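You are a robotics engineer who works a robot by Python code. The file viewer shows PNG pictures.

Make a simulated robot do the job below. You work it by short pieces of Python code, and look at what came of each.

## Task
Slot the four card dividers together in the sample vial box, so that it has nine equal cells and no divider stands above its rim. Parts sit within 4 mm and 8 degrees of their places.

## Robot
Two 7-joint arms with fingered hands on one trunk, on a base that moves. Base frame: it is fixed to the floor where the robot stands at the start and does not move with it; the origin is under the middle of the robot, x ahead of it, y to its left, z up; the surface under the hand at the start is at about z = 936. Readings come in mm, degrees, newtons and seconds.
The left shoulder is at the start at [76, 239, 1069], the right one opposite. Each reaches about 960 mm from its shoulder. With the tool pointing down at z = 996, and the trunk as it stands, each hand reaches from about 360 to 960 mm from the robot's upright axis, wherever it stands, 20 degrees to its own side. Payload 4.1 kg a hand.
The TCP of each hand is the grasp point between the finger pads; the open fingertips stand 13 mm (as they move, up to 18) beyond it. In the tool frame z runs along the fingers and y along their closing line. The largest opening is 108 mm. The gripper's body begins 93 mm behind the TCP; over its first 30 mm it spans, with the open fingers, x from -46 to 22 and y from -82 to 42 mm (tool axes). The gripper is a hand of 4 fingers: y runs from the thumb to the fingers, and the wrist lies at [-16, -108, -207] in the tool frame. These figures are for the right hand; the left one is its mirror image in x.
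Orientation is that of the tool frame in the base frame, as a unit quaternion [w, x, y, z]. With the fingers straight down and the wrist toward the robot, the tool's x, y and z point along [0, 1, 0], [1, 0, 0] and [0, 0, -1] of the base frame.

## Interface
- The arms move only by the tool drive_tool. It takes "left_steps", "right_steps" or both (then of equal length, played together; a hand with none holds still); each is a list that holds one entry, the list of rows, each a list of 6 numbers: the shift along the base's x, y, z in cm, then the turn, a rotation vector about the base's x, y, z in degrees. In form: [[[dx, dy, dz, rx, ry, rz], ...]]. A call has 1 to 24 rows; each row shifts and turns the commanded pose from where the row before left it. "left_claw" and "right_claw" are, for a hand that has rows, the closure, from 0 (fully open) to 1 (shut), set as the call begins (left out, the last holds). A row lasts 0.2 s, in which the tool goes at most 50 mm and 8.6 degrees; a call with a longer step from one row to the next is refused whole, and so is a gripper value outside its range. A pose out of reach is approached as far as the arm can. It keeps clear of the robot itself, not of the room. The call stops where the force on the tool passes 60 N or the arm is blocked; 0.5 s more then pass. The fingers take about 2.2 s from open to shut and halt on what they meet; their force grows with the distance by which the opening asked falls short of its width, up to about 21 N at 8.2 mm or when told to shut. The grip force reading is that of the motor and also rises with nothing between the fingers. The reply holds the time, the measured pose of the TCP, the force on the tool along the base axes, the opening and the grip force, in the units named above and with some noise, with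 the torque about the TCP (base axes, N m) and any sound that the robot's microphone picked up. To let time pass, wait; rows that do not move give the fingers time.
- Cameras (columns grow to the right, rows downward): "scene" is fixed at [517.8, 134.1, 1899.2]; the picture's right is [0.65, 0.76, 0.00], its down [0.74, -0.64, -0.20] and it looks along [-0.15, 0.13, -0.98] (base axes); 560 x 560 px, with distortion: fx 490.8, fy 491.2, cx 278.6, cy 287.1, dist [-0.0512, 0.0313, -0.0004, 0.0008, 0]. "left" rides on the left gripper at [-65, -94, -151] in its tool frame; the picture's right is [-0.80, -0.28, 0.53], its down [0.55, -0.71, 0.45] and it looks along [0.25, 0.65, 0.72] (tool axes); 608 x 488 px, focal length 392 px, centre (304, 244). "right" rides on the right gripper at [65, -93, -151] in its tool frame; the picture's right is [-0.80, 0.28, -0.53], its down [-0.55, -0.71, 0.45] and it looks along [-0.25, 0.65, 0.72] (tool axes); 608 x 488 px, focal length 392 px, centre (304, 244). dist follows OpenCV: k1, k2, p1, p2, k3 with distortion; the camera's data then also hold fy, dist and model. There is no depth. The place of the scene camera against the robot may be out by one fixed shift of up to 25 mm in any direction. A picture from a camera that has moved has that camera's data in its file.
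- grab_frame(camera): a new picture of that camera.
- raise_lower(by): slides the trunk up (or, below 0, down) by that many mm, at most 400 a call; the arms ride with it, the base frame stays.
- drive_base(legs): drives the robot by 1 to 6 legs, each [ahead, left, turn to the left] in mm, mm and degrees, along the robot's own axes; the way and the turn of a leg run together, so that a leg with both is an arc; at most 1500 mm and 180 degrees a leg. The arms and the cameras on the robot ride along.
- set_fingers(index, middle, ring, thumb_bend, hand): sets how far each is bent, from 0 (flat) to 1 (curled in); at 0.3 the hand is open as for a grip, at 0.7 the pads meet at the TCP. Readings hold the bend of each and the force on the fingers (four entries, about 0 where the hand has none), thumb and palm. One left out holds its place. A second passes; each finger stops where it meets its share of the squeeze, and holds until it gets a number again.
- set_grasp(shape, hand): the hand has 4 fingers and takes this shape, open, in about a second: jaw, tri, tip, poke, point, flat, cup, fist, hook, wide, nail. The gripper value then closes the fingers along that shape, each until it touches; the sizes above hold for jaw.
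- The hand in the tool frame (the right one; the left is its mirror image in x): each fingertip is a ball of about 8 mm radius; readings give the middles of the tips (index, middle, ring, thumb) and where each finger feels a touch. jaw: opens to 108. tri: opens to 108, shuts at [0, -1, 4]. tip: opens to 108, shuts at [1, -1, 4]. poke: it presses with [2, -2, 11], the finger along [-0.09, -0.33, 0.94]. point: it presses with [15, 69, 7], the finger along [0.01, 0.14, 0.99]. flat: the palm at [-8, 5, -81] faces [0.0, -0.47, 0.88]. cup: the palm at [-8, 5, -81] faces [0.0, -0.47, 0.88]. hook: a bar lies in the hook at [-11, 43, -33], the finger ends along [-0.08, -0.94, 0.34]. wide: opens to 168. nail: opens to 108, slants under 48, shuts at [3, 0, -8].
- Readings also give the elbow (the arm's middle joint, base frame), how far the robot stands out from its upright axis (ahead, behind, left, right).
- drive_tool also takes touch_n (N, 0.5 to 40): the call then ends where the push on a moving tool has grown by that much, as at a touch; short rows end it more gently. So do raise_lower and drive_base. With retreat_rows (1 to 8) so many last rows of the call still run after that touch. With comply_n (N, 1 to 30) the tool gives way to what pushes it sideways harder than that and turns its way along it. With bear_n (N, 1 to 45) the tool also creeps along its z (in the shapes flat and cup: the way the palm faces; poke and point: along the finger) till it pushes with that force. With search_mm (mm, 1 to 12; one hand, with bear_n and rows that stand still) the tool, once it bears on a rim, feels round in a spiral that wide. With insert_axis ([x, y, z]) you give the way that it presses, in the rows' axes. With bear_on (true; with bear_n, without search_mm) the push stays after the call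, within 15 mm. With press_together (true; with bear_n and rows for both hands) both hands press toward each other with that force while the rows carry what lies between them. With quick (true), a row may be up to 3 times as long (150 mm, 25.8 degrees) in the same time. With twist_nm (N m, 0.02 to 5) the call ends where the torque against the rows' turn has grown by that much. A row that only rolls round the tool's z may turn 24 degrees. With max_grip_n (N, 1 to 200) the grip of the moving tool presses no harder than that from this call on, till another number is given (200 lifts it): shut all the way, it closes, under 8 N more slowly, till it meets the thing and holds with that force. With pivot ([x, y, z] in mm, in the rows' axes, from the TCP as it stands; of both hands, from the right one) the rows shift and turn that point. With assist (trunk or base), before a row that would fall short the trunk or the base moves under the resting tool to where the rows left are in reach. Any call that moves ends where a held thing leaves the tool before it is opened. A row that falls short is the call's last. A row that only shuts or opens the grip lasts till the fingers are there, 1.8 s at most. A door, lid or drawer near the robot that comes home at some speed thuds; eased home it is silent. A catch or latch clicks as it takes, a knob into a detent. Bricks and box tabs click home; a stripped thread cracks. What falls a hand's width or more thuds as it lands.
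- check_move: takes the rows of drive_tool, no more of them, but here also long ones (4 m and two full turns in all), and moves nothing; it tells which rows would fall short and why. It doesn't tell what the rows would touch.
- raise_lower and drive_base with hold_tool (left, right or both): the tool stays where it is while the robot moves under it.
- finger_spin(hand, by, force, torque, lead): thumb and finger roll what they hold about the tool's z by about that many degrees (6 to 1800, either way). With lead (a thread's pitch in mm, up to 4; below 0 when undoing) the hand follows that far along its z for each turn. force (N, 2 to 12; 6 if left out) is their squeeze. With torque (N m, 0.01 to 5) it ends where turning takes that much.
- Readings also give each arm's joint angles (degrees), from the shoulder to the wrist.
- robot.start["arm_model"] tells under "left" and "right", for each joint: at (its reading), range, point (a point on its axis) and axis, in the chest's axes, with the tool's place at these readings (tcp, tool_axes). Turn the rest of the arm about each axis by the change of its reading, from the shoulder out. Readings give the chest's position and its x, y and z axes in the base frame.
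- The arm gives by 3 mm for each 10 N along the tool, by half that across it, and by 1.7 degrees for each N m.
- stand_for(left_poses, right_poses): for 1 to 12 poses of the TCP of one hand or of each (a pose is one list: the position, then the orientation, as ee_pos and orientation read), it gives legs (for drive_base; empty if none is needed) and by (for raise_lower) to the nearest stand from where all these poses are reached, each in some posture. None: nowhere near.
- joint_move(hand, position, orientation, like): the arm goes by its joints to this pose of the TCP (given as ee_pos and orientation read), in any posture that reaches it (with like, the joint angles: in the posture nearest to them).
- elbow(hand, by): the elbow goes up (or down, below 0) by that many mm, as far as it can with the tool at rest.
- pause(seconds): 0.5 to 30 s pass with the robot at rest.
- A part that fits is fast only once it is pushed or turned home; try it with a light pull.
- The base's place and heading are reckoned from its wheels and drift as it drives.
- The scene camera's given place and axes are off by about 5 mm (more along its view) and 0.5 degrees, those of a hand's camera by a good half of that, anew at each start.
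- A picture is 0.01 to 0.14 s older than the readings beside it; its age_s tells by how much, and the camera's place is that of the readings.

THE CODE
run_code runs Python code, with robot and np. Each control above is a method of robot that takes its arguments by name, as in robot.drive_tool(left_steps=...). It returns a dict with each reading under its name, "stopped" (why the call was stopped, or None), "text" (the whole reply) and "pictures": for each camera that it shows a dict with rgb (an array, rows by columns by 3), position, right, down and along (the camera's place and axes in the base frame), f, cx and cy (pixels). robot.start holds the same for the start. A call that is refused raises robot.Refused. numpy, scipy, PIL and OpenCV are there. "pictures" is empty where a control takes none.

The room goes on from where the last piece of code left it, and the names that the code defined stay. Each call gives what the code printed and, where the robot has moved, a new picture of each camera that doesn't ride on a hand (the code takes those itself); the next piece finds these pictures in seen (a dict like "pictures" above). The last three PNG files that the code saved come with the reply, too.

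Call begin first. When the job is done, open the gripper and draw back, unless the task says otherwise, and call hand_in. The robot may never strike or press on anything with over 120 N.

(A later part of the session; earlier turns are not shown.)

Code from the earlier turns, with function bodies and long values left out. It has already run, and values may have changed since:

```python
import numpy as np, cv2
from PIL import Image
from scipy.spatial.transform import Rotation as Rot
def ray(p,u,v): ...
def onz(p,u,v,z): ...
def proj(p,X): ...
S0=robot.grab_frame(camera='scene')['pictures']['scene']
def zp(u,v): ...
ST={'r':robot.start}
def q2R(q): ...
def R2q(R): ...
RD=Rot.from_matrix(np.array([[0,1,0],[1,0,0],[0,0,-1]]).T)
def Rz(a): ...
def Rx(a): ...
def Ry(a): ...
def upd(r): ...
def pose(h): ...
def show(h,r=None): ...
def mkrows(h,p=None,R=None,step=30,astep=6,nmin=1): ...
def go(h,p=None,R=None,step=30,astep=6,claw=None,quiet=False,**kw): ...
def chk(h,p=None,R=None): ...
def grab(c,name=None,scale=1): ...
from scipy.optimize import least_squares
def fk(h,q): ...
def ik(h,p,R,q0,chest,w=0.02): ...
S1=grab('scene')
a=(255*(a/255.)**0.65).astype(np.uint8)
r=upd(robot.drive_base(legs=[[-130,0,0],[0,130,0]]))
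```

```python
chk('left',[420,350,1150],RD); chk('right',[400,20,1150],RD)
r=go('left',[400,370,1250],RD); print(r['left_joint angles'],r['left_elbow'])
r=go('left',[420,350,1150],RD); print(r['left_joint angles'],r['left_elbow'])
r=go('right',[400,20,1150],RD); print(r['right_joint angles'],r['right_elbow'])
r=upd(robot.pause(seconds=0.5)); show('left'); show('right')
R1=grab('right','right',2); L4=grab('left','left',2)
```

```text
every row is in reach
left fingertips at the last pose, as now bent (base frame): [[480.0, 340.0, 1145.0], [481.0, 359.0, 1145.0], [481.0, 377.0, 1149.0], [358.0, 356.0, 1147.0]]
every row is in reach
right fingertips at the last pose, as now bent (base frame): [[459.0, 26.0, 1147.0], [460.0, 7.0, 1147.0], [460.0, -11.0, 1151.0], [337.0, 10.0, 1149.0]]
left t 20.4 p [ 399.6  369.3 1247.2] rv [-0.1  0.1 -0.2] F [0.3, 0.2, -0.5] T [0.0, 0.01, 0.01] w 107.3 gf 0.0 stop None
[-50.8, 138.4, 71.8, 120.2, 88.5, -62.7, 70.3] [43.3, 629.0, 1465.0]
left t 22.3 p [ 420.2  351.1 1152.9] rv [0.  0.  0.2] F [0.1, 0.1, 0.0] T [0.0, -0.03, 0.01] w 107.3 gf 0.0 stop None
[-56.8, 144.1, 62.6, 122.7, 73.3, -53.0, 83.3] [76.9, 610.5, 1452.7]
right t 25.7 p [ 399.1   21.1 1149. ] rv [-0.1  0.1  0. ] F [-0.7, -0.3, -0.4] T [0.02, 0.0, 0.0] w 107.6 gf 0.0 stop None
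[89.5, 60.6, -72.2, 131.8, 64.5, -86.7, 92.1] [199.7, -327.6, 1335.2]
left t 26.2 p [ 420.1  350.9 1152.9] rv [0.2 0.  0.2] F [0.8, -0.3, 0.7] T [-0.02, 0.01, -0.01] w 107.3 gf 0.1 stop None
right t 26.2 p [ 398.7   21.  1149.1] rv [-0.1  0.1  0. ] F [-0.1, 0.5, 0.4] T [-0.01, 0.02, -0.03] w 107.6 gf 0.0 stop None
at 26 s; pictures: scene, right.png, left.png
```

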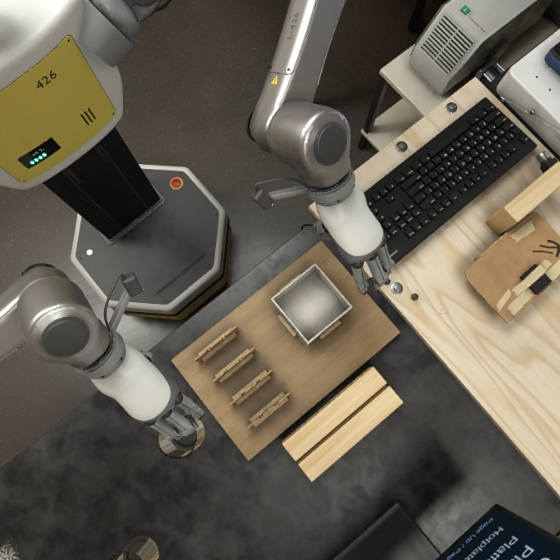

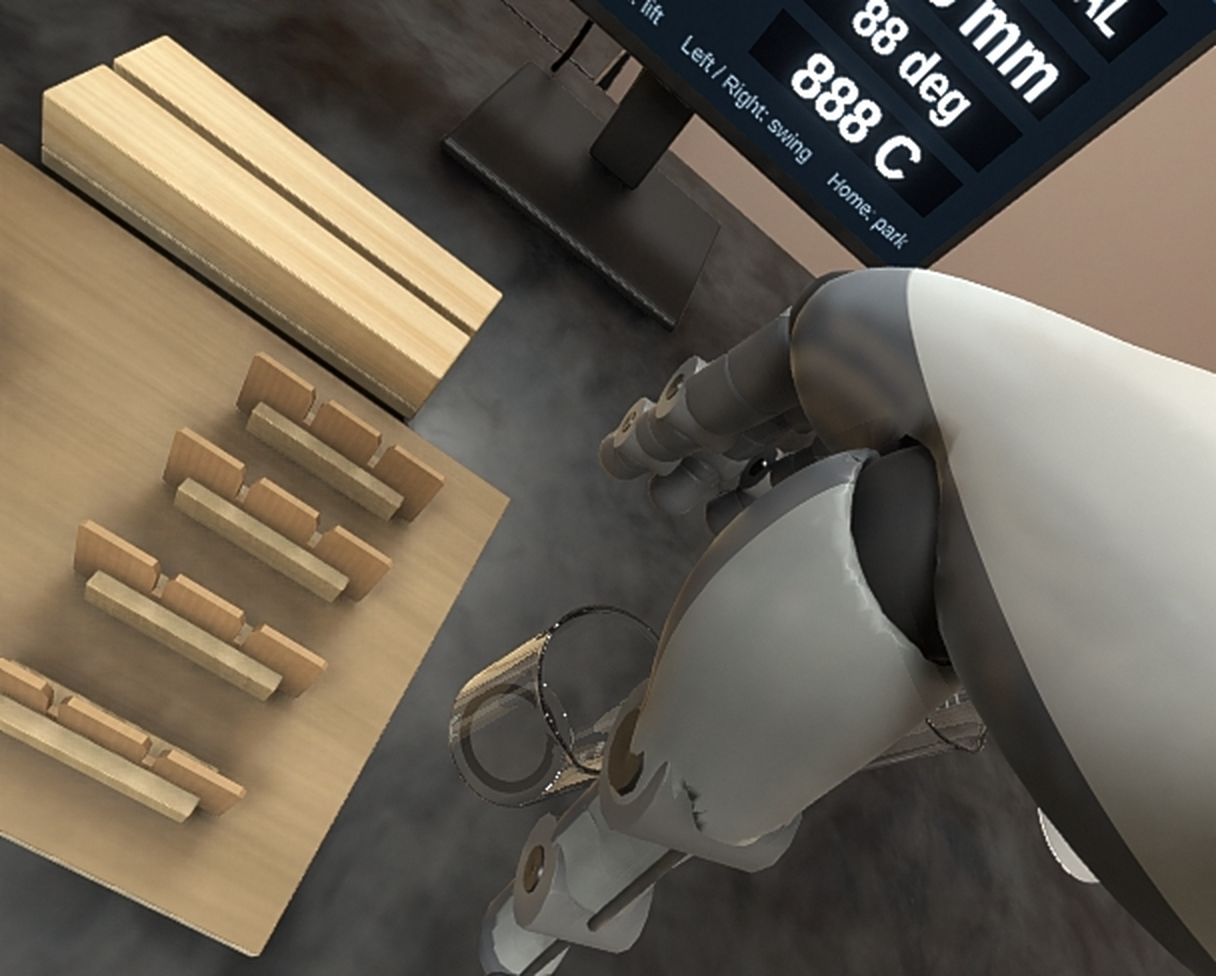

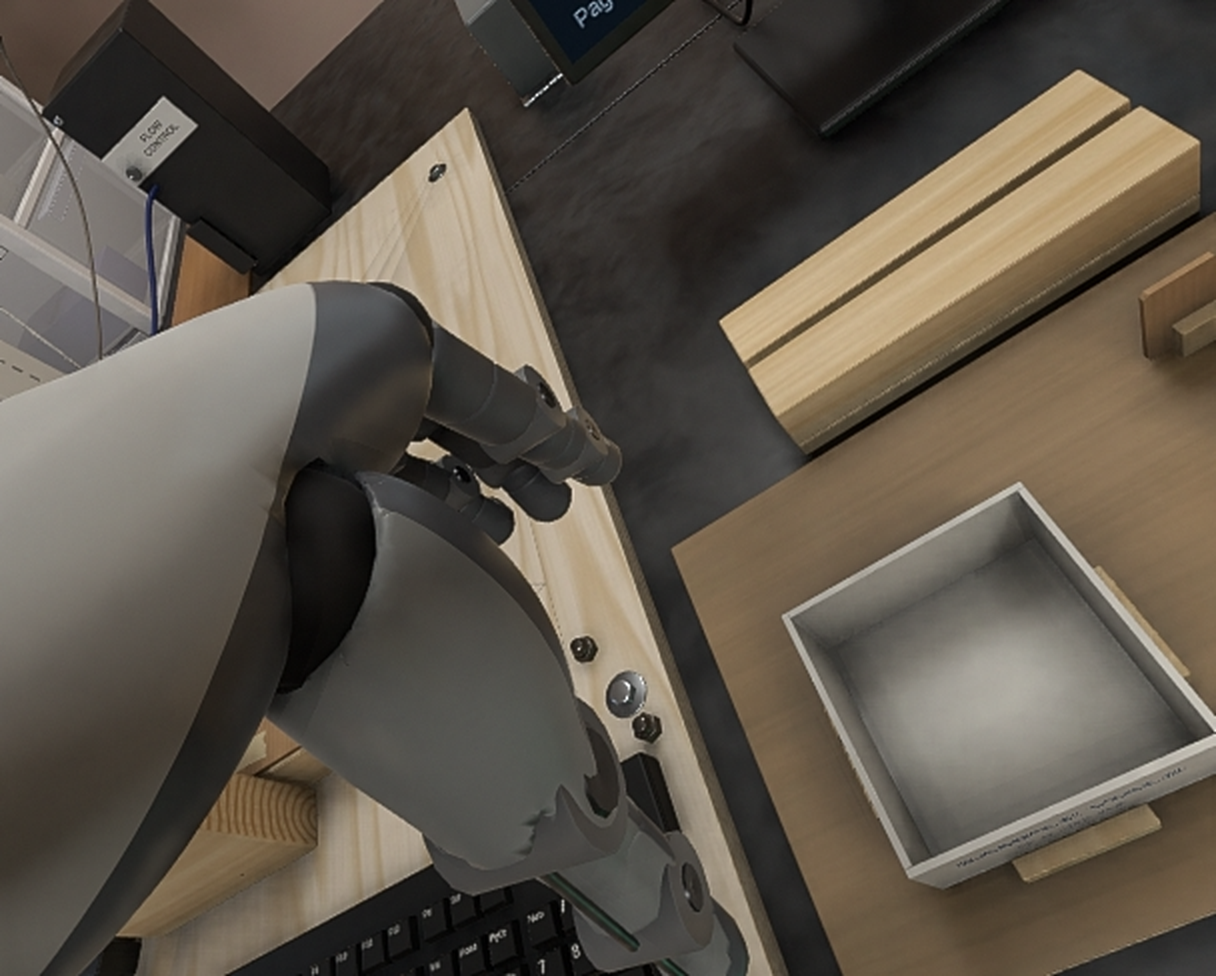

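```python
r=upd(robot.elbow(hand='left',by=-200)); show('left'); print(r['left_joint angles'],r['left_elbow'])
r=upd(robot.elbow(hand='right',by=-100)); show('right'); print(r['right_joint angles'],r['right_elbow'])
```

```text
left t 27.0 p [ 420.3  351.4 1152.9] rv [0.2 0.  0.2] F [0.4, 0.2, 0.1] T [-0.03, 0.02, -0.01] w 107.3 gf 0.1 stop None
[-64.4, 142.6, 71.8, 122.5, 71.8, -57.9, 81.7] [86.7, 624.4, 1428.6]
right t 28.1 p [ 398.3   21.  1150.1] rv [-0.1  0.1  0. ] F [-0.3, -0.8, -1.2] T [-0.04, 0.02, 0.01] w 107.6 gf 0.0 stop None
[75.2, 53.1, -53.7, 131.1, 60.3, -101.0, 85.7] [217.9, -313.2, 1252.8]
at 28 s; pictures: scene
```

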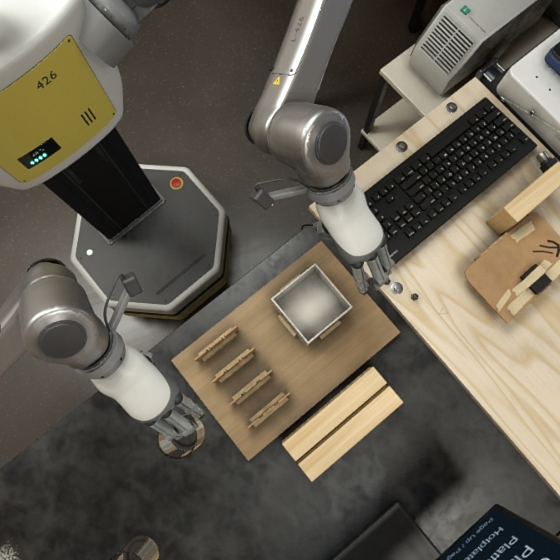

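```python
r=go('left',[330,400,1270],RD); 
qa=np.array(r['left_joint angles']); ch=np.array(r['chest position'])
print(qa,ch)
qb,e=ik('left',np.array([330,400,1270.]),RD,[70,60,-40,125,65,-100,75],ch); print(qb.round(0),e)
for s in np.linspace(0,1,9):
    P,M,pts=fk('left',qa+(qb-qa)*s); print((P+ch).round(0),(pts[3]+ch).round(0),(pts[5]+ch).round(0),M[:,2].round(2))
```

```text
left t 30.4 p [ 331.5  396.4 1269.8] rv [0.2 0.  0.2] F [0.8, 0.1, 0.4] T [-0.01, 0.0, -0.01] w 107.3 gf 0.0 stop None
[-38.3 129.4  66.6 129.8  93.7 -66.7  69.8] [-183.9  133.3 1235.3]
[  69.   77.  -26.  136.   85. -102.   71.] 0.0038540738521655633
[ 329.  394. 1273.] [ -15.  660. 1464.] [ 219.  408. 1479.] [ 0.01  0.01 -1.  ]
[ 318.  457. 1297.] [ -57.  683. 1450.] [ 196.  455. 1497.] [ 0.06  0.02 -1.  ]
[ 304.  505. 1306.] [ -83.  706. 1420.] [ 176.  496. 1502.] [ 0.09 -0.   -1.  ]
[ 295.  533. 1301.] [ -91.  725. 1383.] [ 166.  527. 1496.] [ 0.1  -0.05 -0.99]
[ 294.  541. 1288.] [ -79.  738. 1344.] [ 167.  543. 1484.] [ 0.1  -0.1  -0.99]
[ 302.  528. 1274.] [ -48.  743. 1311.] [ 179.  541. 1472.] [ 0.07 -0.14 -0.99]
[ 313.  496. 1264.] [  -2.  737. 1290.] [ 197.  518. 1466.] [ 0.04 -0.14 -0.99]
[ 324.  451. 1263.] [  51.  719. 1287.] [ 213.  475. 1468.] [ 0.01 -0.1  -1.  ]
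[ 330.  400. 1270.] [ 105.  689. 1303.] [ 222.  416. 1477.] [ 0.  0. -1.]
at 30 s; pictures: scene
```

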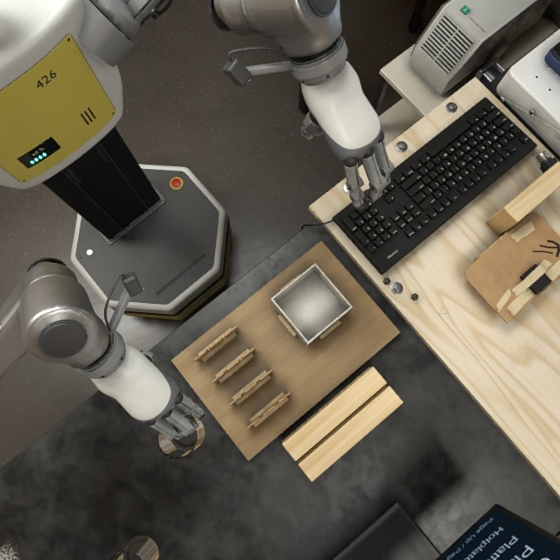

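```python
r=upd(robot.joint_move(hand='left',position=[330,400,1270],orientation=[float(x) for x in R2q(RD)],like=[float(x) for x in qb])); show('left'); print(r['left_joint angles'],r['left_elbow'])
r=go('left',[400,330,1120],RD); print(r['left_joint angles'],r['left_elbow'])
r=upd(robot.pause(seconds=0.5)); show('left')
L5=grab('left','left',2)
```

```text
left t 34.4 p [ 330.2  400.3 1270.6] rv [-0.2  0.1  0. ] F [1.1, 0.5, 0.2] T [-0.04, 0.0, 0.0] w 107.3 gf 0.1 stop None
[70.3, 76.8, -25.6, 136.0, 85.8, -102.9, 71.4] [104.6, 688.2, 1303.0]
left t 36.9 p [ 400.3  330.6 1120. ] rv [0.2 0.  0. ] F [-0.5, 0.3, -0.1] T [0.0, -0.01, -0.02] w 107.3 gf 0.0 stop None
[62.3, 61.9, -46.9, 134.0, 56.3, -95.9, 76.7] [167.6, 646.6, 1219.7]
left t 37.4 p [ 400.2  330.5 1120.1] rv [0.2 0.  0. ] F [-0.2, -0.4, 0.2] T [-0.03, 0.02, 0.01] w 107.3 gf 0.2 stop None
at 37 s; pictures: scene, left.png
```

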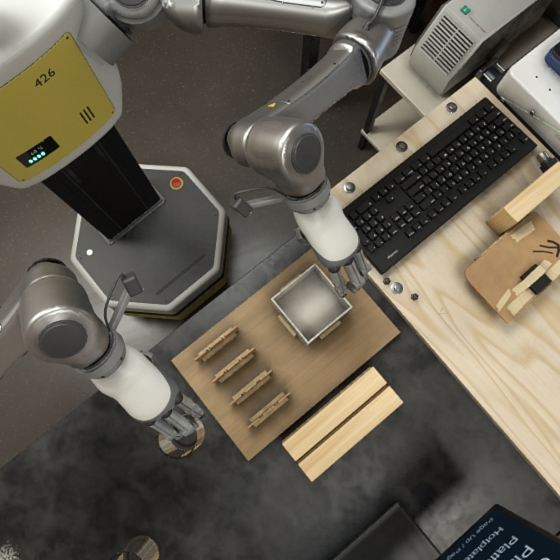

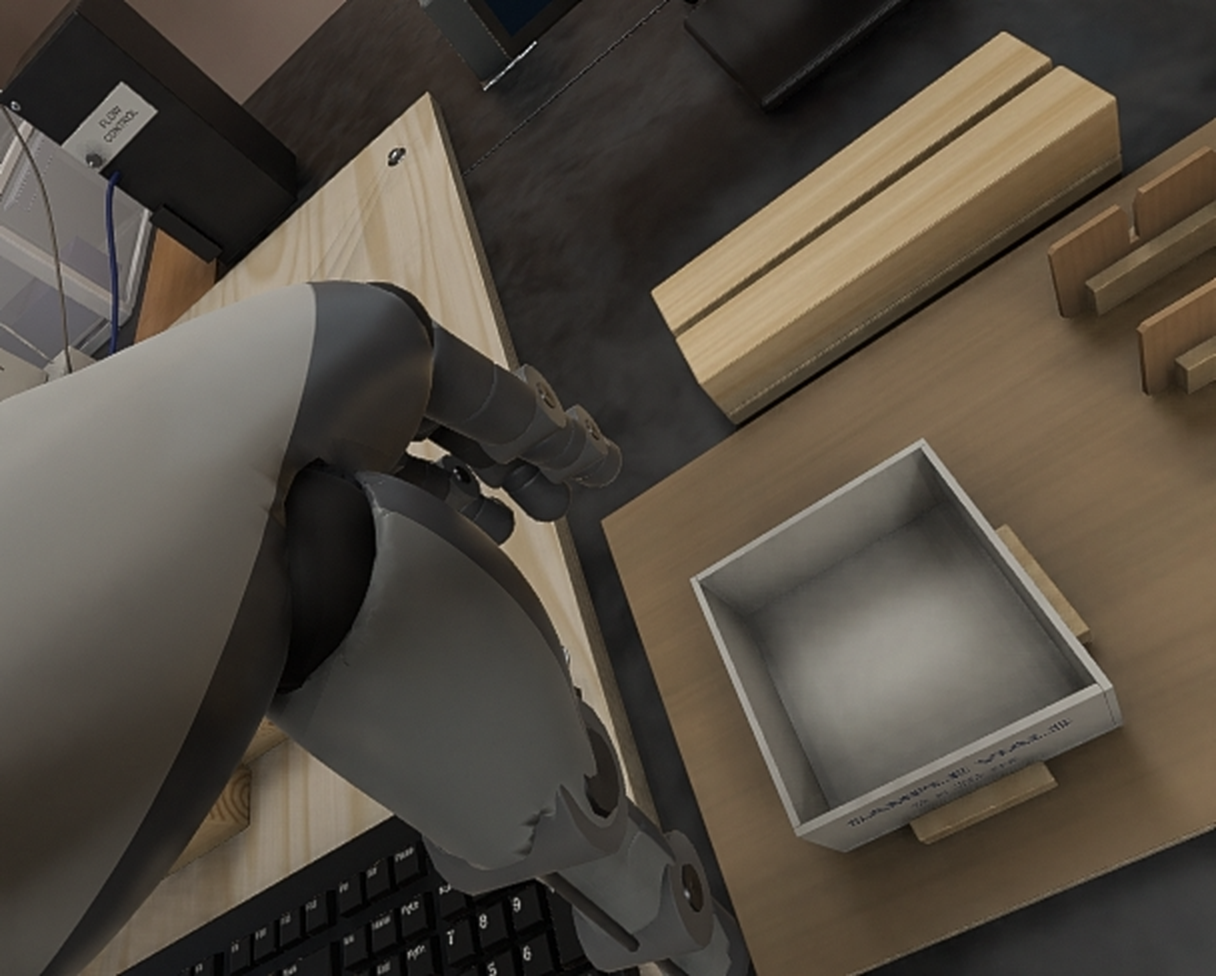

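```python
CAM={'left':(np.array([-65,-94,-151.]),np.array([[-0.80,-0.28,0.53],[0.55,-0.71,0.45],[0.25,0.65,0.72]]).T),
     'right':(np.array([65,-93,-151.]),np.array([[-0.80,0.28,-0.53],[-0.55,-0.71,0.45],[-0.25,0.65,0.72]]).T)}
def aim(h,T,R,pix,D):
    c,M=CAM[h]; d=M@np.array([(pix[0]-304)/392,(pix[1]-244)/392,1]); d/=np.linalg.norm(d)
    return np.array(T,float)-R.apply(c+D*d)
VIEWS=[]
def snap(h,tag,name=None,scale=2,wait=0.5):
    r=upd(robot.pause(seconds=wait)); p=grab(h,name,scale)
    p=dict(p); p['h']=h; p['tag']=tag; p['tcp']=np.array(r[h+'_ee_pos']); p['R']=q2R(r[h+'_orientation']); p['tips']=np.array(r[h+'_fingertips']); VIEWS.append(p); return p
BOX=np.array([441,281,985.])
plan=[(RD,(470,300),260),(Rz(-45)*RD,(470,290),260),(Rz(-90)*RD,(470,290),260),(Rz(-60)*Ry(20)*RD,(460,280),260),(Rz(30)*RD,(470,290),270),(Rx(-15)*Ry(-15)*RD,(460,200),280),(RD,(450,120),330)]
for R,pix,D in plan:
    p=aim('left',BOX,R,pix,D); q,e=ik('left',p,R,ST['r']['left_joint angles'],np.array(ST['r']['chest position'])); print(p.round(0),q.round(0),round(e,1), (p+R.apply([16,-108,-207])).round(0))
```

```text
[ 433.  348. 1073.] [ 57.  62. -50. 127.  50. -88.  72.] 0.0 [ 325.  364. 1280.]
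[ 482.  340. 1071.] [ 56.  58. -40. 110.  75. -71.  12.] 0.0 [ 417.  428. 1278.]
[ 512.  294. 1071.] [ 62.  39. -28.  82.  92. -93. -42.] 0.0 [ 528.  402. 1278.]
[ 506.  307. 1070.] [ 69.  43. -46.  89.  81. -92.  -6.] 0.0 [ 504.  342. 1301.]
[ 391.  334. 1080.] [  63.   55.  -55.  133.   51. -114.  107.] 0.0 [ 290.  294. 1287.]
[ 358.  391. 1014.] [ 18.  68. -34. 142.  21. -66.  79.] 0.0 [ 200.  451. 1176.]
[ 307.  412. 1063.] [  28.   46.  -11.  143.   45. -114.   52.] 21.9 [ 199.  428. 1270.]
at 37 s; pictures: none, as the robot has not moved
```

```python
snap('left','box')
plan=[(RD,(470,300),265),(Rz(25)*RD,(470,290),280),(Rz(-45)*RD,(470,290),265),(Rz(-90)*RD,(470,290),265),(Rz(-60)*Ry(20)*RD,(460,280),270),(Rz(-45)*Ry(-15)*RD,(460,290),300)]
ims=[]
for R,pix,D in plan:
    p=aim('left',BOX,R,pix,D)
    if p[2]<1060: print('skip',p); continue
    r=go('left',p,R); print(r['left_joint angles'])
    v=snap('left','box'); ims.append(v['rgb'])
while len(ims)<6: ims.append(ims[0]*0)
Image.fromarray(np.vstack([np.hstack(ims[:3]),np.hstack(ims[3:6])])).save('m.png')
```

```text
left t 38.9 p [ 430.5  350.1 1074.3] rv [-0.1 -0.1 -0.1] F [-0.4, 0.3, -0.4] T [-0.03, 0.03, 0.0] w 107.3 gf 0.1 stop None
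[57.2, 61.7, -48.9, 128.4, 50.2, -89.1, 71.9]
left t 40.8 p [ 394.2  330.9 1093.7] rv [-0.1 -0.4 25.3] F [-0.2, -0.6, -0.7] T [0.0, 0.02, -0.01] w 107.3 gf 0.0 stop None
[67.1, 58.4, -57.4, 134.6, 53.4, -109.4, 105.1]
left t 44.1 p [ 480.1  345.5 1072.6] rv [  0.    0.3 -45.4] F [-0.4, -0.3, 0.1] T [0.01, -0.01, 0.02] w 107.3 gf 0.2 stop None
[64.4, 65.9, -54.9, 111.1, 80.5, -59.5, 14.0]
left t 46.7 p [ 509.7  292.5 1077.8] rv [ -0.4   0.  -90. ] F [0.8, 0.4, 0.3] T [0.0, 0.01, -0.02] w 107.3 gf 0.0 stop None
[71.5, 49.7, -49.9, 83.6, 108.2, -77.7, -44.1]
left t 48.8 p [ 506.7  308.8 1078.3] rv [ 10.5  18.1 -59.1] F [0.4, 0.3, -0.2] T [0.04, 0.03, 0.01] w 107.3 gf 0.0 stop None
[78.6, 50.0, -61.6, 90.3, 91.1, -80.8, -4.1]
left t 51.8 p [ 443.4  374.9 1096. ] rv [ -6.  -14.  -44.7] F [0.0, 0.6, -0.1] T [-0.02, -0.03, 0.01] w 107.3 gf 0.0 stop None
[50.1, 77.7, -45.4, 123.1, 76.7, -42.0, 15.4]
at 52 s; pictures: scene, m.png
```

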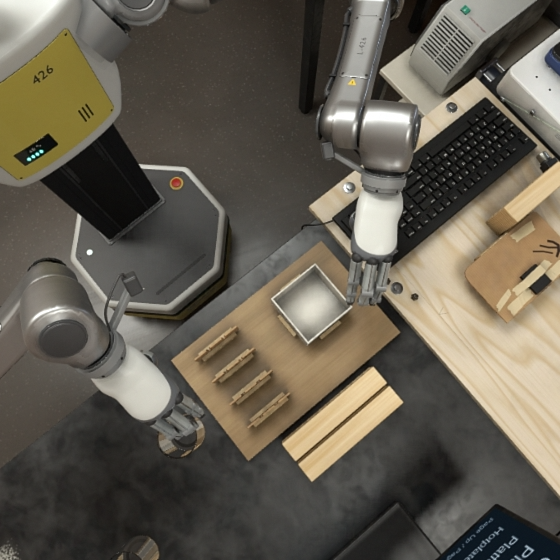

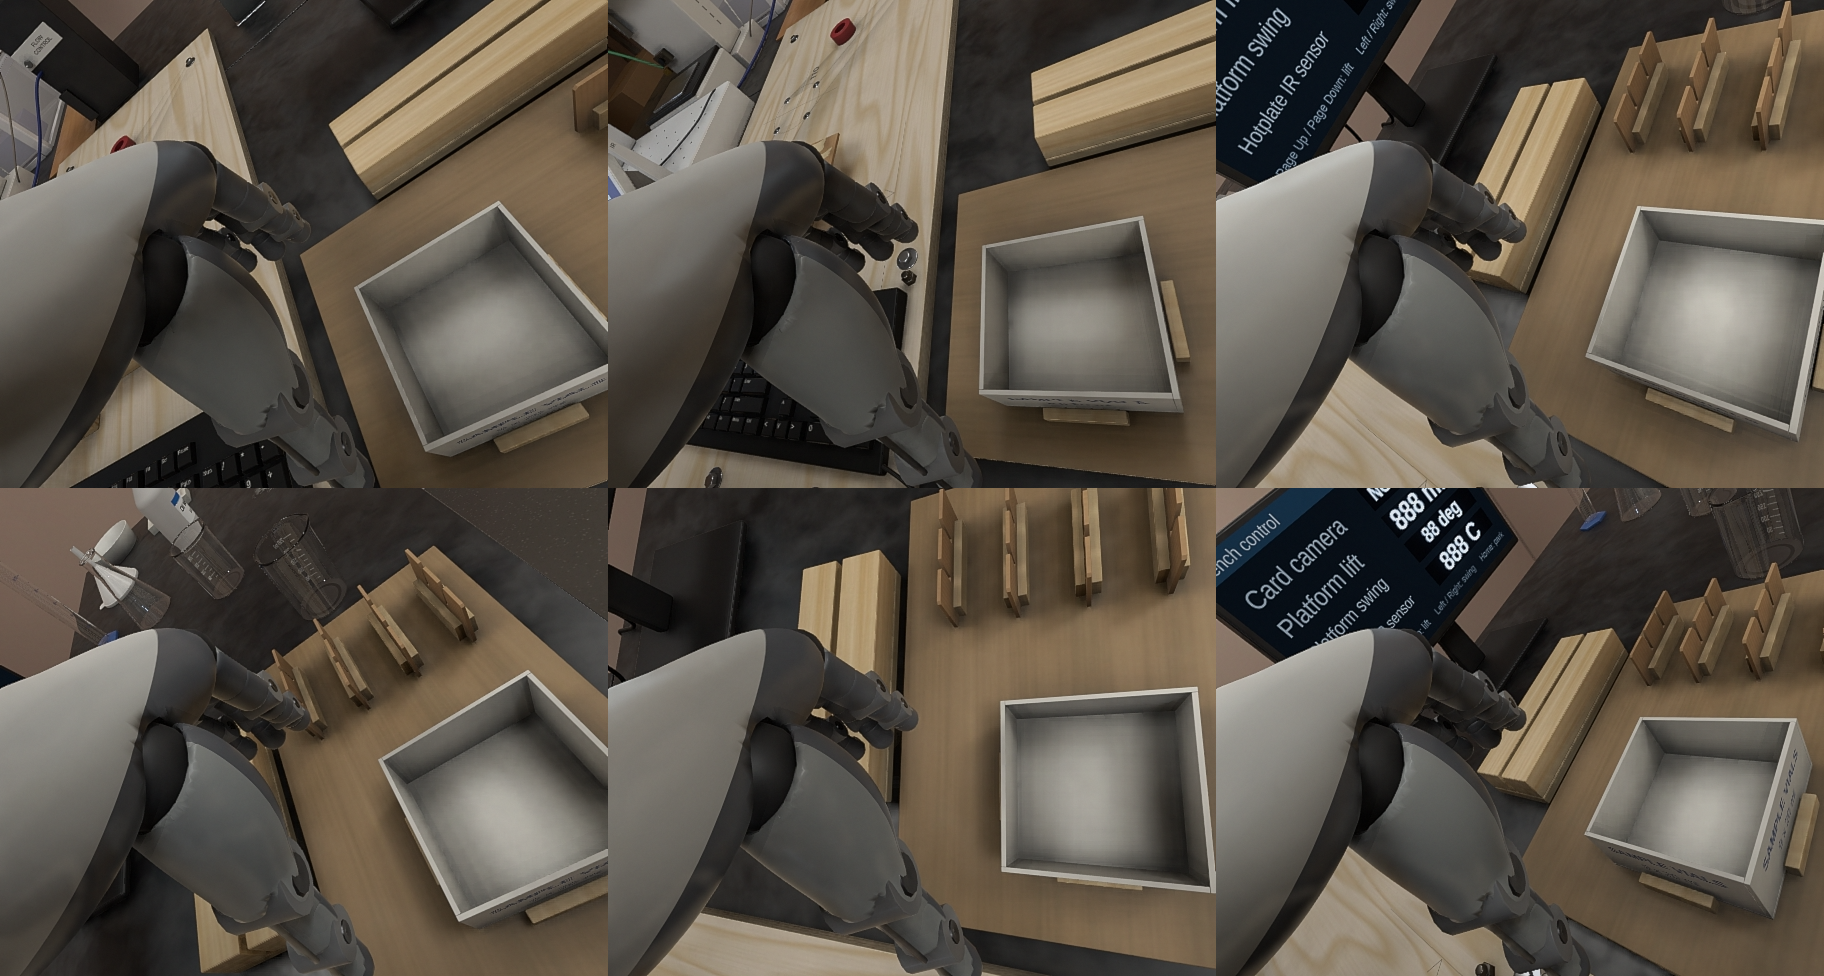

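```python
def tri(obs):
    A=np.zeros((3,3)); b=np.zeros(3)
    for p,u,v in obs:
        d=ray(p,u,v); M=np.eye(3)-np.outer(d,d); A+=M; b+=M@np.array(p['position'])
    X=np.linalg.solve(A,b)
    return X,[ (proj(p,X)[0]-[u,v]).round(1).tolist() for p,u,v in obs]
V=VIEWS
obs={'A':[(0,345,289.5),(1,355,288),(2,374,245),(3,370,356),(4,459,432),(5,394,383),(6,369,345)],
'B':[(0,461.5,219),(1,499,201),(2,535,216),(3,422,206),(4,379,271),(5,393,213),(6,424,229)],
'C':[(0,556.5,343),(2,572,399),(4,529,183),(5,589,199),(6,581,230)],
'D':[(0,397.5,417),(1,424,452),(2,371,393),(3,582,440),(6,562,384)]}
for k,o in obs.items():
    X,e=tri([(V[i],u-.5,v-.5) for i,u,v in o]); print(k,X.round(1),e)
for v in V:
    Rt=v['R'].as_matrix(); print((Rt.T@(v['position']-v['tcp'])).round(1),(Rt.T@v['along']).round(4),(Rt.T@v['right']).round(4))
```

```text
A [485.8 343.5 995.3] [[-0.3, 0.9], [-3.7, 1.2], [-1.2, 3.2], [-1.3, -0.8], [-4.9, -5.4], [-2.7, -3.9], [1.1, 2.0]]
B [483.  234.3 995.1] [[-0.1, 0.9], [-3.8, 2.2], [-1.4, 2.8], [-0.7, -0.2], [-3.5, -2.5], [-2.2, -2.6], [2.1, 0.8]]
C [373.9 238.1 995.5] [[-1.8, 1.5], [-3.5, 3.5], [-4.7, -2.9], [-3.9, -1.6], [1.7, 1.7]]
D [ 374.   343.5 1001.9] [[2.5, 3.3], [0.8, 2.7], [-2.3, 7.2], [4.0, -14.1], [-21.6, 3.9]]
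[ -65.5  -93.4 -151. ] [0.2511 0.6479 0.7191] [-0.7959 -0.2845  0.5344]
[ -66.3  -93.7 -152.8] [0.2478 0.6491 0.7193] [-0.7973 -0.2851  0.532 ]
[ -62.2  -92.6 -149.2] [0.2474 0.6493 0.7191] [-0.7989 -0.2832  0.5306]
[ -64.4  -93.6 -151.9] [0.248  0.6488 0.7194] [-0.8004 -0.2813  0.5295]
[ -65.   -94.8 -149.6] [0.2492 0.6491 0.7188] [-0.7986 -0.2821  0.5316]
[ -64.4  -94.  -151.2] [0.2482 0.6486 0.7195] [-0.7984 -0.2837  0.5313]
[ -64.9  -93.6 -150.5] [0.2495 0.6502 0.7178] [-0.7973 -0.2828  0.5332]
at 52 s; pictures: none, as the robot has not moved
```

```python
for i in range(8):
    r=robot.grab_frame(camera='left'); p=r['pictures']['left']
    if i==0: print(r.keys()); ref=p['rgb'].astype(np.float32).mean(2)
    g=p['rgb'].astype(np.float32).mean(2)
    sh=cv2.phaseCorrelate(ref[150:420,340:600],g[150:420,340:600])[0]
    print(p['position'],p['along'],np.round(sh,2))
for i in range(6):
    r=upd(robot.pause(seconds=0.5)); print(r['left_ee_pos'],r['left_orientation'],r['chest position'],r['robot x, y, heading'],r['left_joint angles'])
    p=grab('left'); g=p['rgb'].astype(np.float32).mean(2)
    print('   ',p['position'],np.round(cv2.phaseCorrelate(ref[150:420,340:600],g[150:420,340:600])[0],2))
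```

```text
dict_keys(['stopped', 'text', 'taken', 'pictures'])
[ 306.4  420.1 1217.4] [ 0.7499 -0.3988 -0.528 ] [0. 0.]
[ 306.4  420.1 1217.4] [ 0.7499 -0.3988 -0.528 ] [-0.01 -0.01]
[ 306.4  420.1 1217.4] [ 0.7499 -0.3988 -0.528 ] [-0.01  0.01]
[ 306.4  420.1 1217.4] [ 0.7499 -0.3988 -0.528 ] [-0.01 -0.  ]
[ 306.4  420.1 1217.4] [ 0.7499 -0.3988 -0.528 ] [0.   0.01]
[ 306.4  420.1 1217.4] [ 0.7499 -0.3988 -0.528 ] [0. 0.]
[ 306.4  420.1 1217.4] [ 0.7499 -0.3988 -0.528 ] [-0.01 -0.01]
[ 306.4  420.1 1217.4] [ 0.7499 -0.3988 -0.528 ] [-0.  0.]
[443.3, 374.6, 1095.7] [0.12, 0.916, 0.38, 0.048] [-184.3, 135.3, 1249.0] [-188.6, 130.9, -0.1] [50.1, 77.6, -45.4, 123.1, 76.6, -42.0, 15.5]
    [ 306.5  420.1 1217.4] [0.02 0.01]
[443.3, 374.6, 1095.7] [0.12, 0.916, 0.38, 0.048] [-184.3, 135.2, 1249.0] [-188.6, 130.9, -0.1] [50.1, 77.6, -45.4, 123.1, 76.6, -42.0, 15.5]
    [ 306.5  420.1 1217.4] [0.05 0.03]
[443.3, 374.6, 1095.7] [0.12, 0.916, 0.38, 0.048] [-184.3, 135.2, 1249.0] [-188.6, 130.9, -0.1] [50.1, 77.6, -45.4, 123.1, 76.6, -42.0, 15.5]
    [ 306.5  420.1 1217.4] [0.03 0.05]
[443.3, 374.6, 1095.7] [0.12, 0.916, 0.38, 0.048] [-184.3, 135.2, 1249.0] [-188.6, 130.9, -0.1] [50.1, 77.6, -45.4, 123.1, 76.6, -42.0, 15.5]
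    [ 306.5  420.1 1217.4] [0.03 0.02]
[443.3, 374.6, 1095.7] [0.12, 0.916, 0.38, 0.048] [-184.3, 135.2, 1249.0] [-188.6, 130.9, -0.1] [50.1, 77.6, -45.4, 123.1, 76.6, -42.0, 15.5]
    [ 306.5  420.1 1217.4] [0.03 0.02]
[443.3, 374.6, 1095.7] [0.12, 0.916, 0.38, 0.048] [-184.3, 135.2, 1249.0] [-188.6, 130.9, -0.1] [50.1, 77.6, -45.4, 123.1, 76.6, -42.0, 15.5]
    [ 306.5  420.1 1217.4] [0.02 0.01]
at 55 s; pictures: scene
```

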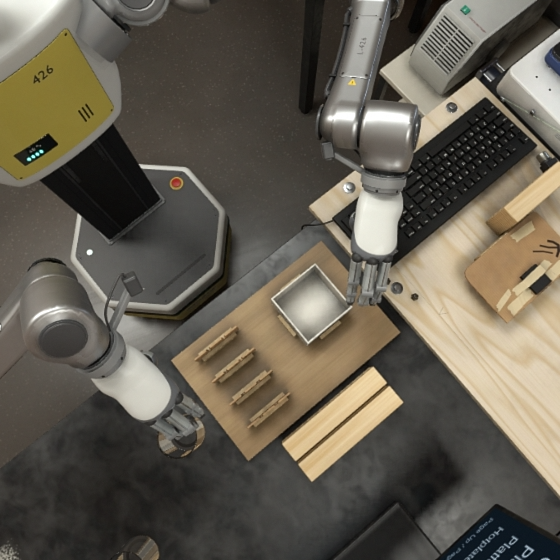

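```python
from scipy.ndimage import map_coordinates, gaussian_filter
def camRT(p):
    M=np.array([p['right'],p['down'],p['along']]).T; U,_,Vt=np.linalg.svd(M); return U@Vt,np.array(p['position'],float)
def prj(M,o,X,f=392.1):
    c=(np.atleast_2d(X)-o)@M; return np.stack([304+f*c[:,0]/c[:,2],244+f*c[:,1]/c[:,2]],1)
def gray(p,ch=None):
    if ch is None: return gaussian_filter(p['rgb'].astype(float).mean(2),0.6)
    return gaussian_filter(p['rgb'].astype(float)@np.array(ch),0.6)
def edgepts(g,a,b,pol,w=3,n=20,t0=0.08,t1=0.92,thr=3):
    d=(b-a)/np.linalg.norm(b-a); nn=np.array([-d[1],d[0]]); out=[]
    s=np.arange(-w-1,w+1.01,0.25)
    for t in np.linspace(t0,t1,n):
        c=a+(b-a)*t
        if not(4<c[0]<g.shape[1]-5 and 4<c[1]<g.shape[0]-5): continue
        pr=np.mean([map_coordinates(g,[c[1]+s*nn[1]+k*d[1],c[0]+s*nn[0]+k*d[0]],order=1,mode='nearest') for k in(-1.5,0,1.5)],0)
        gr=np.gradient(gaussian_filter(pr,1.5),0.25); gr=np.abs(gr) if pol==0 else gr*pol
        i=np.argmax(gr[4:-4])+4
        if gr[i]<thr or i in(4,len(s)-5): continue
        den=gr[i-1]-2*gr[i]+gr[i+1]; off=0.5*(gr[i-1]-gr[i+1])/den if den else 0
        out.append(c+nn*(s[i]+off*0.25))
    return np.array(out).reshape(-1,2)
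def linedist(a,b,pts):
    d=(b-a)/np.linalg.norm(b-a); return (pts-a)@np.array([-d[1],d[0]])
def sq(cx,cy,z,yaw,a):
    return np.array([cx,cy,z])+Rz(yaw).apply(np.array([[1,1,0],[1,-1,0],[-1,-1,0],[-1,1,0]])*a/2)
def rimsegs(b):
    O=sq(*b[:4],b[4]); I=sq(*b[:4],b[5])
    return [(O[i],O[(i+1)%4]) for i in range(4)]+[(I[i],I[(i+1)%4]) for i in range(4)]
def pert(M,o,x): return M@Rot.from_rotvec(x[3:6],degrees=True).as_matrix(), o+M@x[:3]
def rimobs(p,M,o,b,w,outer_only=False):
    g=gray(p); res=[]
    for k,(A,B) in enumerate(rimsegs(b)):
        if outer_only and k>3: res.append(np.zeros((0,2))); continue
        a,bb=prj(M,o,[A,B]); res.append(edgepts(g,a,bb,1 if k<4 else -1,w=w,n=24))
    return res
def rimres(M,o,b,ob):
    return np.concatenate([linedist(*prj(M,o,[A,B]),pts) for (A,B),pts in zip(rimsegs(b),ob)])
b0=np.array([430.0,290.7,995.2,-1.7,109.2,103.2])
def fitview(p,b,w0=8):
    M,o=camRT(p); x=np.zeros(6)
    for w,oo in((w0,True),(3,False),(2,False)):
        ob=rimobs(p,*pert(M,o,x),b,w,oo)
        s=least_squares(lambda x:np.r_[rimres(*pert(M,o,x),b,ob),x[:3]/3,x[3:]/0.5],x,loss='soft_l1',f_scale=0.4); x=s.x
    return x,ob,np.sqrt(np.mean(rimres(*pert(M,o,x),b,ob)**2))
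def overlay(p,segs,M=None,o=None,pts=None,crop=None,sc=3,col=(255,0,0)):
    if M is None: M,o=camRT(p)
    x0,y0,x1,y1=crop or (0,0,608,488)
    im=cv2.resize((255*(p['rgb'][y0:y1,x0:x1]/255.)**0.8).astype(np.uint8),None,fx=sc,fy=sc,interpolation=cv2.INTER_CUBIC)
    T=lambda u:((np.array(u)-[x0,y0]+.5)*sc-.5)
    for A,B in segs:
        a,b=T(prj(M,o,[A,B])); cv2.line(im,tuple((a*16).astype(int)),tuple((b*16).astype(int)),col,1,cv2.LINE_AA,4)
    if pts is not None:
        for u in pts: cv2.circle(im,tuple((T(u)*16).astype(int)),24,(0,255,0),-1,cv2.LINE_AA,4)
    return im
ims=[]
for v in VIEWS:
    x,ob,e=fitview(v,b0); v['ob']=ob; v['x']=x; print(x.round(2),round(e,2),[len(o) for o in ob])
    ims.append(overlay(v,rimsegs(b0),*pert(*camRT(v),x),pts=np.vstack(ob),crop=(328,170,608,470),sc=2))
Image.fromarray(np.vstack([np.hstack(ims[:3]),np.hstack(ims[4:7])])).save('m.png')
```

```text
[-0.65 -0.5   0.76 -0.14  0.1   0.29] 0.09 [24, 24, 24, 24, 24, 24, 24, 24]
[-1.84  0.52  2.4  -0.09  0.07  0.3 ] 0.31 [24, 19, 21, 24, 24, 21, 22, 24]
[-1.41  0.36 -0.02 -0.18  0.03  0.37] 0.14 [24, 24, 24, 24, 24, 24, 24, 24]
[-0.02 -1.35  1.95 -0.1   0.06  0.44] 0.14 [24, 23, 14, 24, 24, 24, 19, 24]
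[-1.18 -2.69  3.6  -0.06  0.09  0.34] 0.14 [24, 24, 12, 16, 24, 24, 13, 17]
[-0.29 -0.71  2.6   0.28 -0.08  0.2 ] 0.15 [24, 24, 17, 24, 24, 24, 24, 24]
[ 0.74 -0.84  0.6  -0.18  0.16  0.29] 0.14 [24, 24, 24, 24, 24, 24, 24, 18]
at 55 s; pictures: m.png
```

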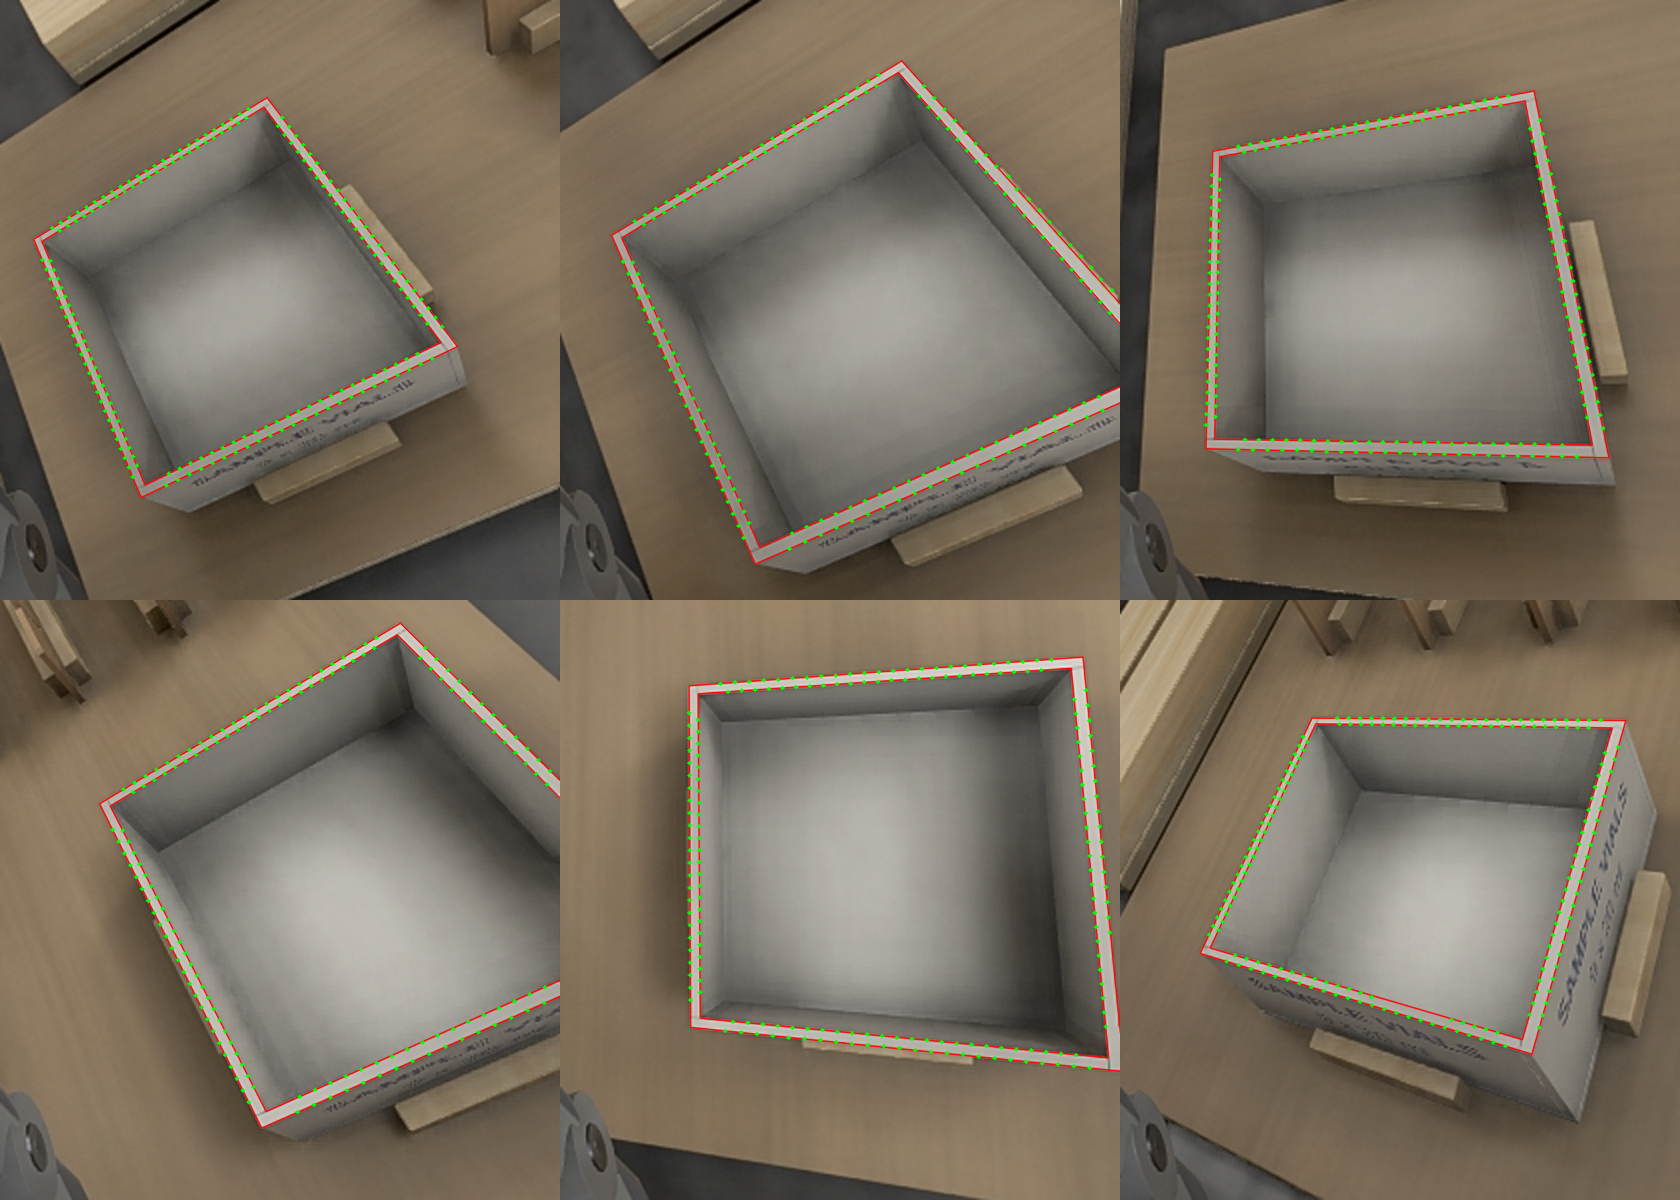

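```python
NOM={'left':(np.array([-64.7,-93.6,-151.]),None),'right':(np.array([64.7,-93.6,-151.]),None)}
def orth(M):
    U,_,Vt=np.linalg.svd(M); return U@Vt
ML=orth(np.mean([v['R'].as_matrix().T@camRT(v)[0] for v in VIEWS],0)); print(ML)
def camTCP(v):
    Rt=v['R'].as_matrix(); return Rt@ML, v['tcp']+Rt@NOM[v['h']][0]
for nm,cf in(('given',camRT),('tcp',camTCP)):
    def f(x):
        return np.r_[np.concatenate([rimres(*pert(*cf(v),x[6:12]),x[:6],v['ob']) for v in VIEWS]),x[6:9]/3*3,x[9:12]/0.3*3]
    s=least_squares(f,np.r_[b0,np.zeros(6)],loss='soft_l1',f_scale=1); print(nm,s.x.round(2),np.sqrt(np.mean(s.fun[:-6]**2)))
    for v in VIEWS:
        M,o=pert(*cf(v),s.x[6:12])
        t=least_squares(lambda d:rimres(M,o+d,s.x[:6],v['ob']),np.zeros(3)); print('   ',t.x.round(2),np.sqrt(np.mean(t.fun**2)).round(2))
```

```text
[[-0.7981205   0.54875035  0.24875033]
 [-0.28321669 -0.70611137  0.64899541]
 [ 0.53178189  0.44752629  0.71897721]]
given [ 4.3300e+02  2.9152e+02  9.9983e+02 -3.9100e+00  1.0521e+02  9.9600e+01
 -5.7800e+00 -2.9600e+00  9.9800e+00  4.4000e-01  1.3500e+00  2.1500e+00] 0.7353165454073575
    [ 0.38  0.38 -0.51] 0.21
    [ 0.46  0.61 -0.36] 0.44
    [-0.42 -0.88  0.83] 0.2
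    [-0.15 -0.12  0.06] 0.19
    [-0.02 -0.23  0.18] 0.2
    [ 0.12  0.34 -0.41] 0.24
    [-0.19 -0.41 -0.74] 0.4
tcp [ 4.3220e+02  2.9091e+02  9.9913e+02 -2.5500e+00  1.0688e+02  1.0114e+02
 -3.9200e+00 -5.1200e+00  5.7800e+00 -4.0000e-01  6.5000e-01  1.2000e+00] 1.169747847561733
    [ 0.01 -0.15 -0.12] 0.2
    [ 0.11 -0.68  1.35] 0.47
    [-0.86  1.56 -0.69] 0.25
    [-0.05 -0.27  1.05] 0.2
    [ 0.16  0.1  -1.12] 0.22
    [ 0.3   0.31 -0.12] 0.22
    [-0.49 -0.72 -0.42] 0.26
at 55 s; pictures: none, as the robot has not moved
```

```python
r=go('left',[420,420,1150],RD)
ims=[]
for R,T,pix,D in [(RD,[455,105,975],(130,290),290),(Ry(-25)*RD,[400,105,975],(140,260),260),(Rz(45)*RD,[455,105,975],(135,280),300)]:
    p=aim('right',T,R,pix,D); print(p.round(0))
```

```text
left t 58.0 p [ 419.   419.8 1149.3] rv [ 0.2 -0.1 -0.2] F [1.0, -1.7, -0.2] T [0.03, -0.02, -0.03] w 107.3 gf 0.1 stop None
[ 432.   29. 1089.]
[ 342.   25. 1035.]
[ 485.   26. 1095.]
at 58 s; pictures: scene
```

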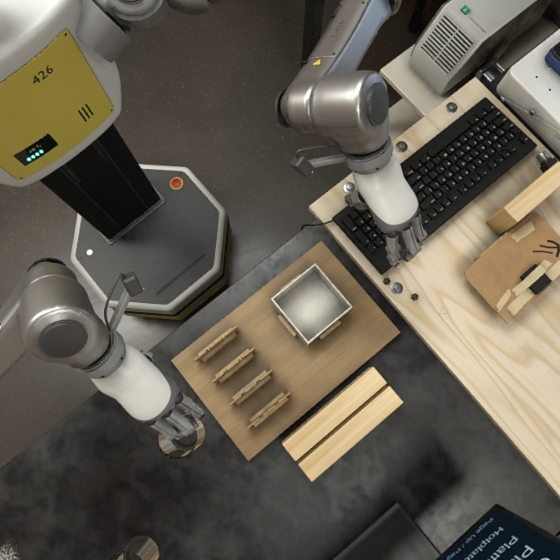

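```python
B=onz(R1,505/2,745/2,938); print('beaker base',B.round(0))
for z in (1000,1020,1040,1060): print(z,onz(R1,600/2,690/2,z).round(0), onz(R1,540/2,690/2,z).round(0))
ims=[]
for p,R in [([400,55,1100],RD),([450,60,1090],RD),([345,75,1060],Ry(-20)*RD)]:
    r=go('right',p,R); print(r['right_joint angles'])
    v=snap('right','div','r%d'%len(ims)); ims.append(v)
```

```text
beaker base [455. -39. 938.]
1000 [ 474.  -50. 1000.] [ 459.  -23. 1000.]
1020 [ 463.  -41. 1020.] [ 448.  -16. 1020.]
1040 [ 452.  -32. 1040.] [ 438.   -8. 1040.]
1060 [ 440.  -23. 1060.] [ 4.28e+02 -1.00e+00  1.06e+03]
right t 59.0 p [ 401.9   54.2 1099.5] rv [-0.2  0.   0. ] F [0.0, -0.3, 0.7] T [0.0, -0.01, 0.01] w 107.6 gf 0.1 stop None
[72.0, 47.1, -58.9, 129.9, 52.0, -101.0, 88.5]
right t 60.5 p [ 448.3   59.4 1092.4] rv [ 0.1 -0.1  0.2] F [0.7, 0.1, -0.2] T [0.01, 0.01, -0.03] w 107.6 gf 0.1 stop None
[72.3, 45.0, -59.8, 120.8, 49.9, -96.0, 83.0]
right t 63.0 p [ 341.8   76.6 1057. ] rv [  0.2 -20.1   0.1] F [0.7, -0.3, -0.2] T [0.0, 0.02, 0.0] w 107.6 gf 0.1 stop None
[65.6, 41.7, -76.9, 143.7, 15.1, -111.0, 100.3]
at 64 s; pictures: scene, r0.png, r1.png, r2.png
```

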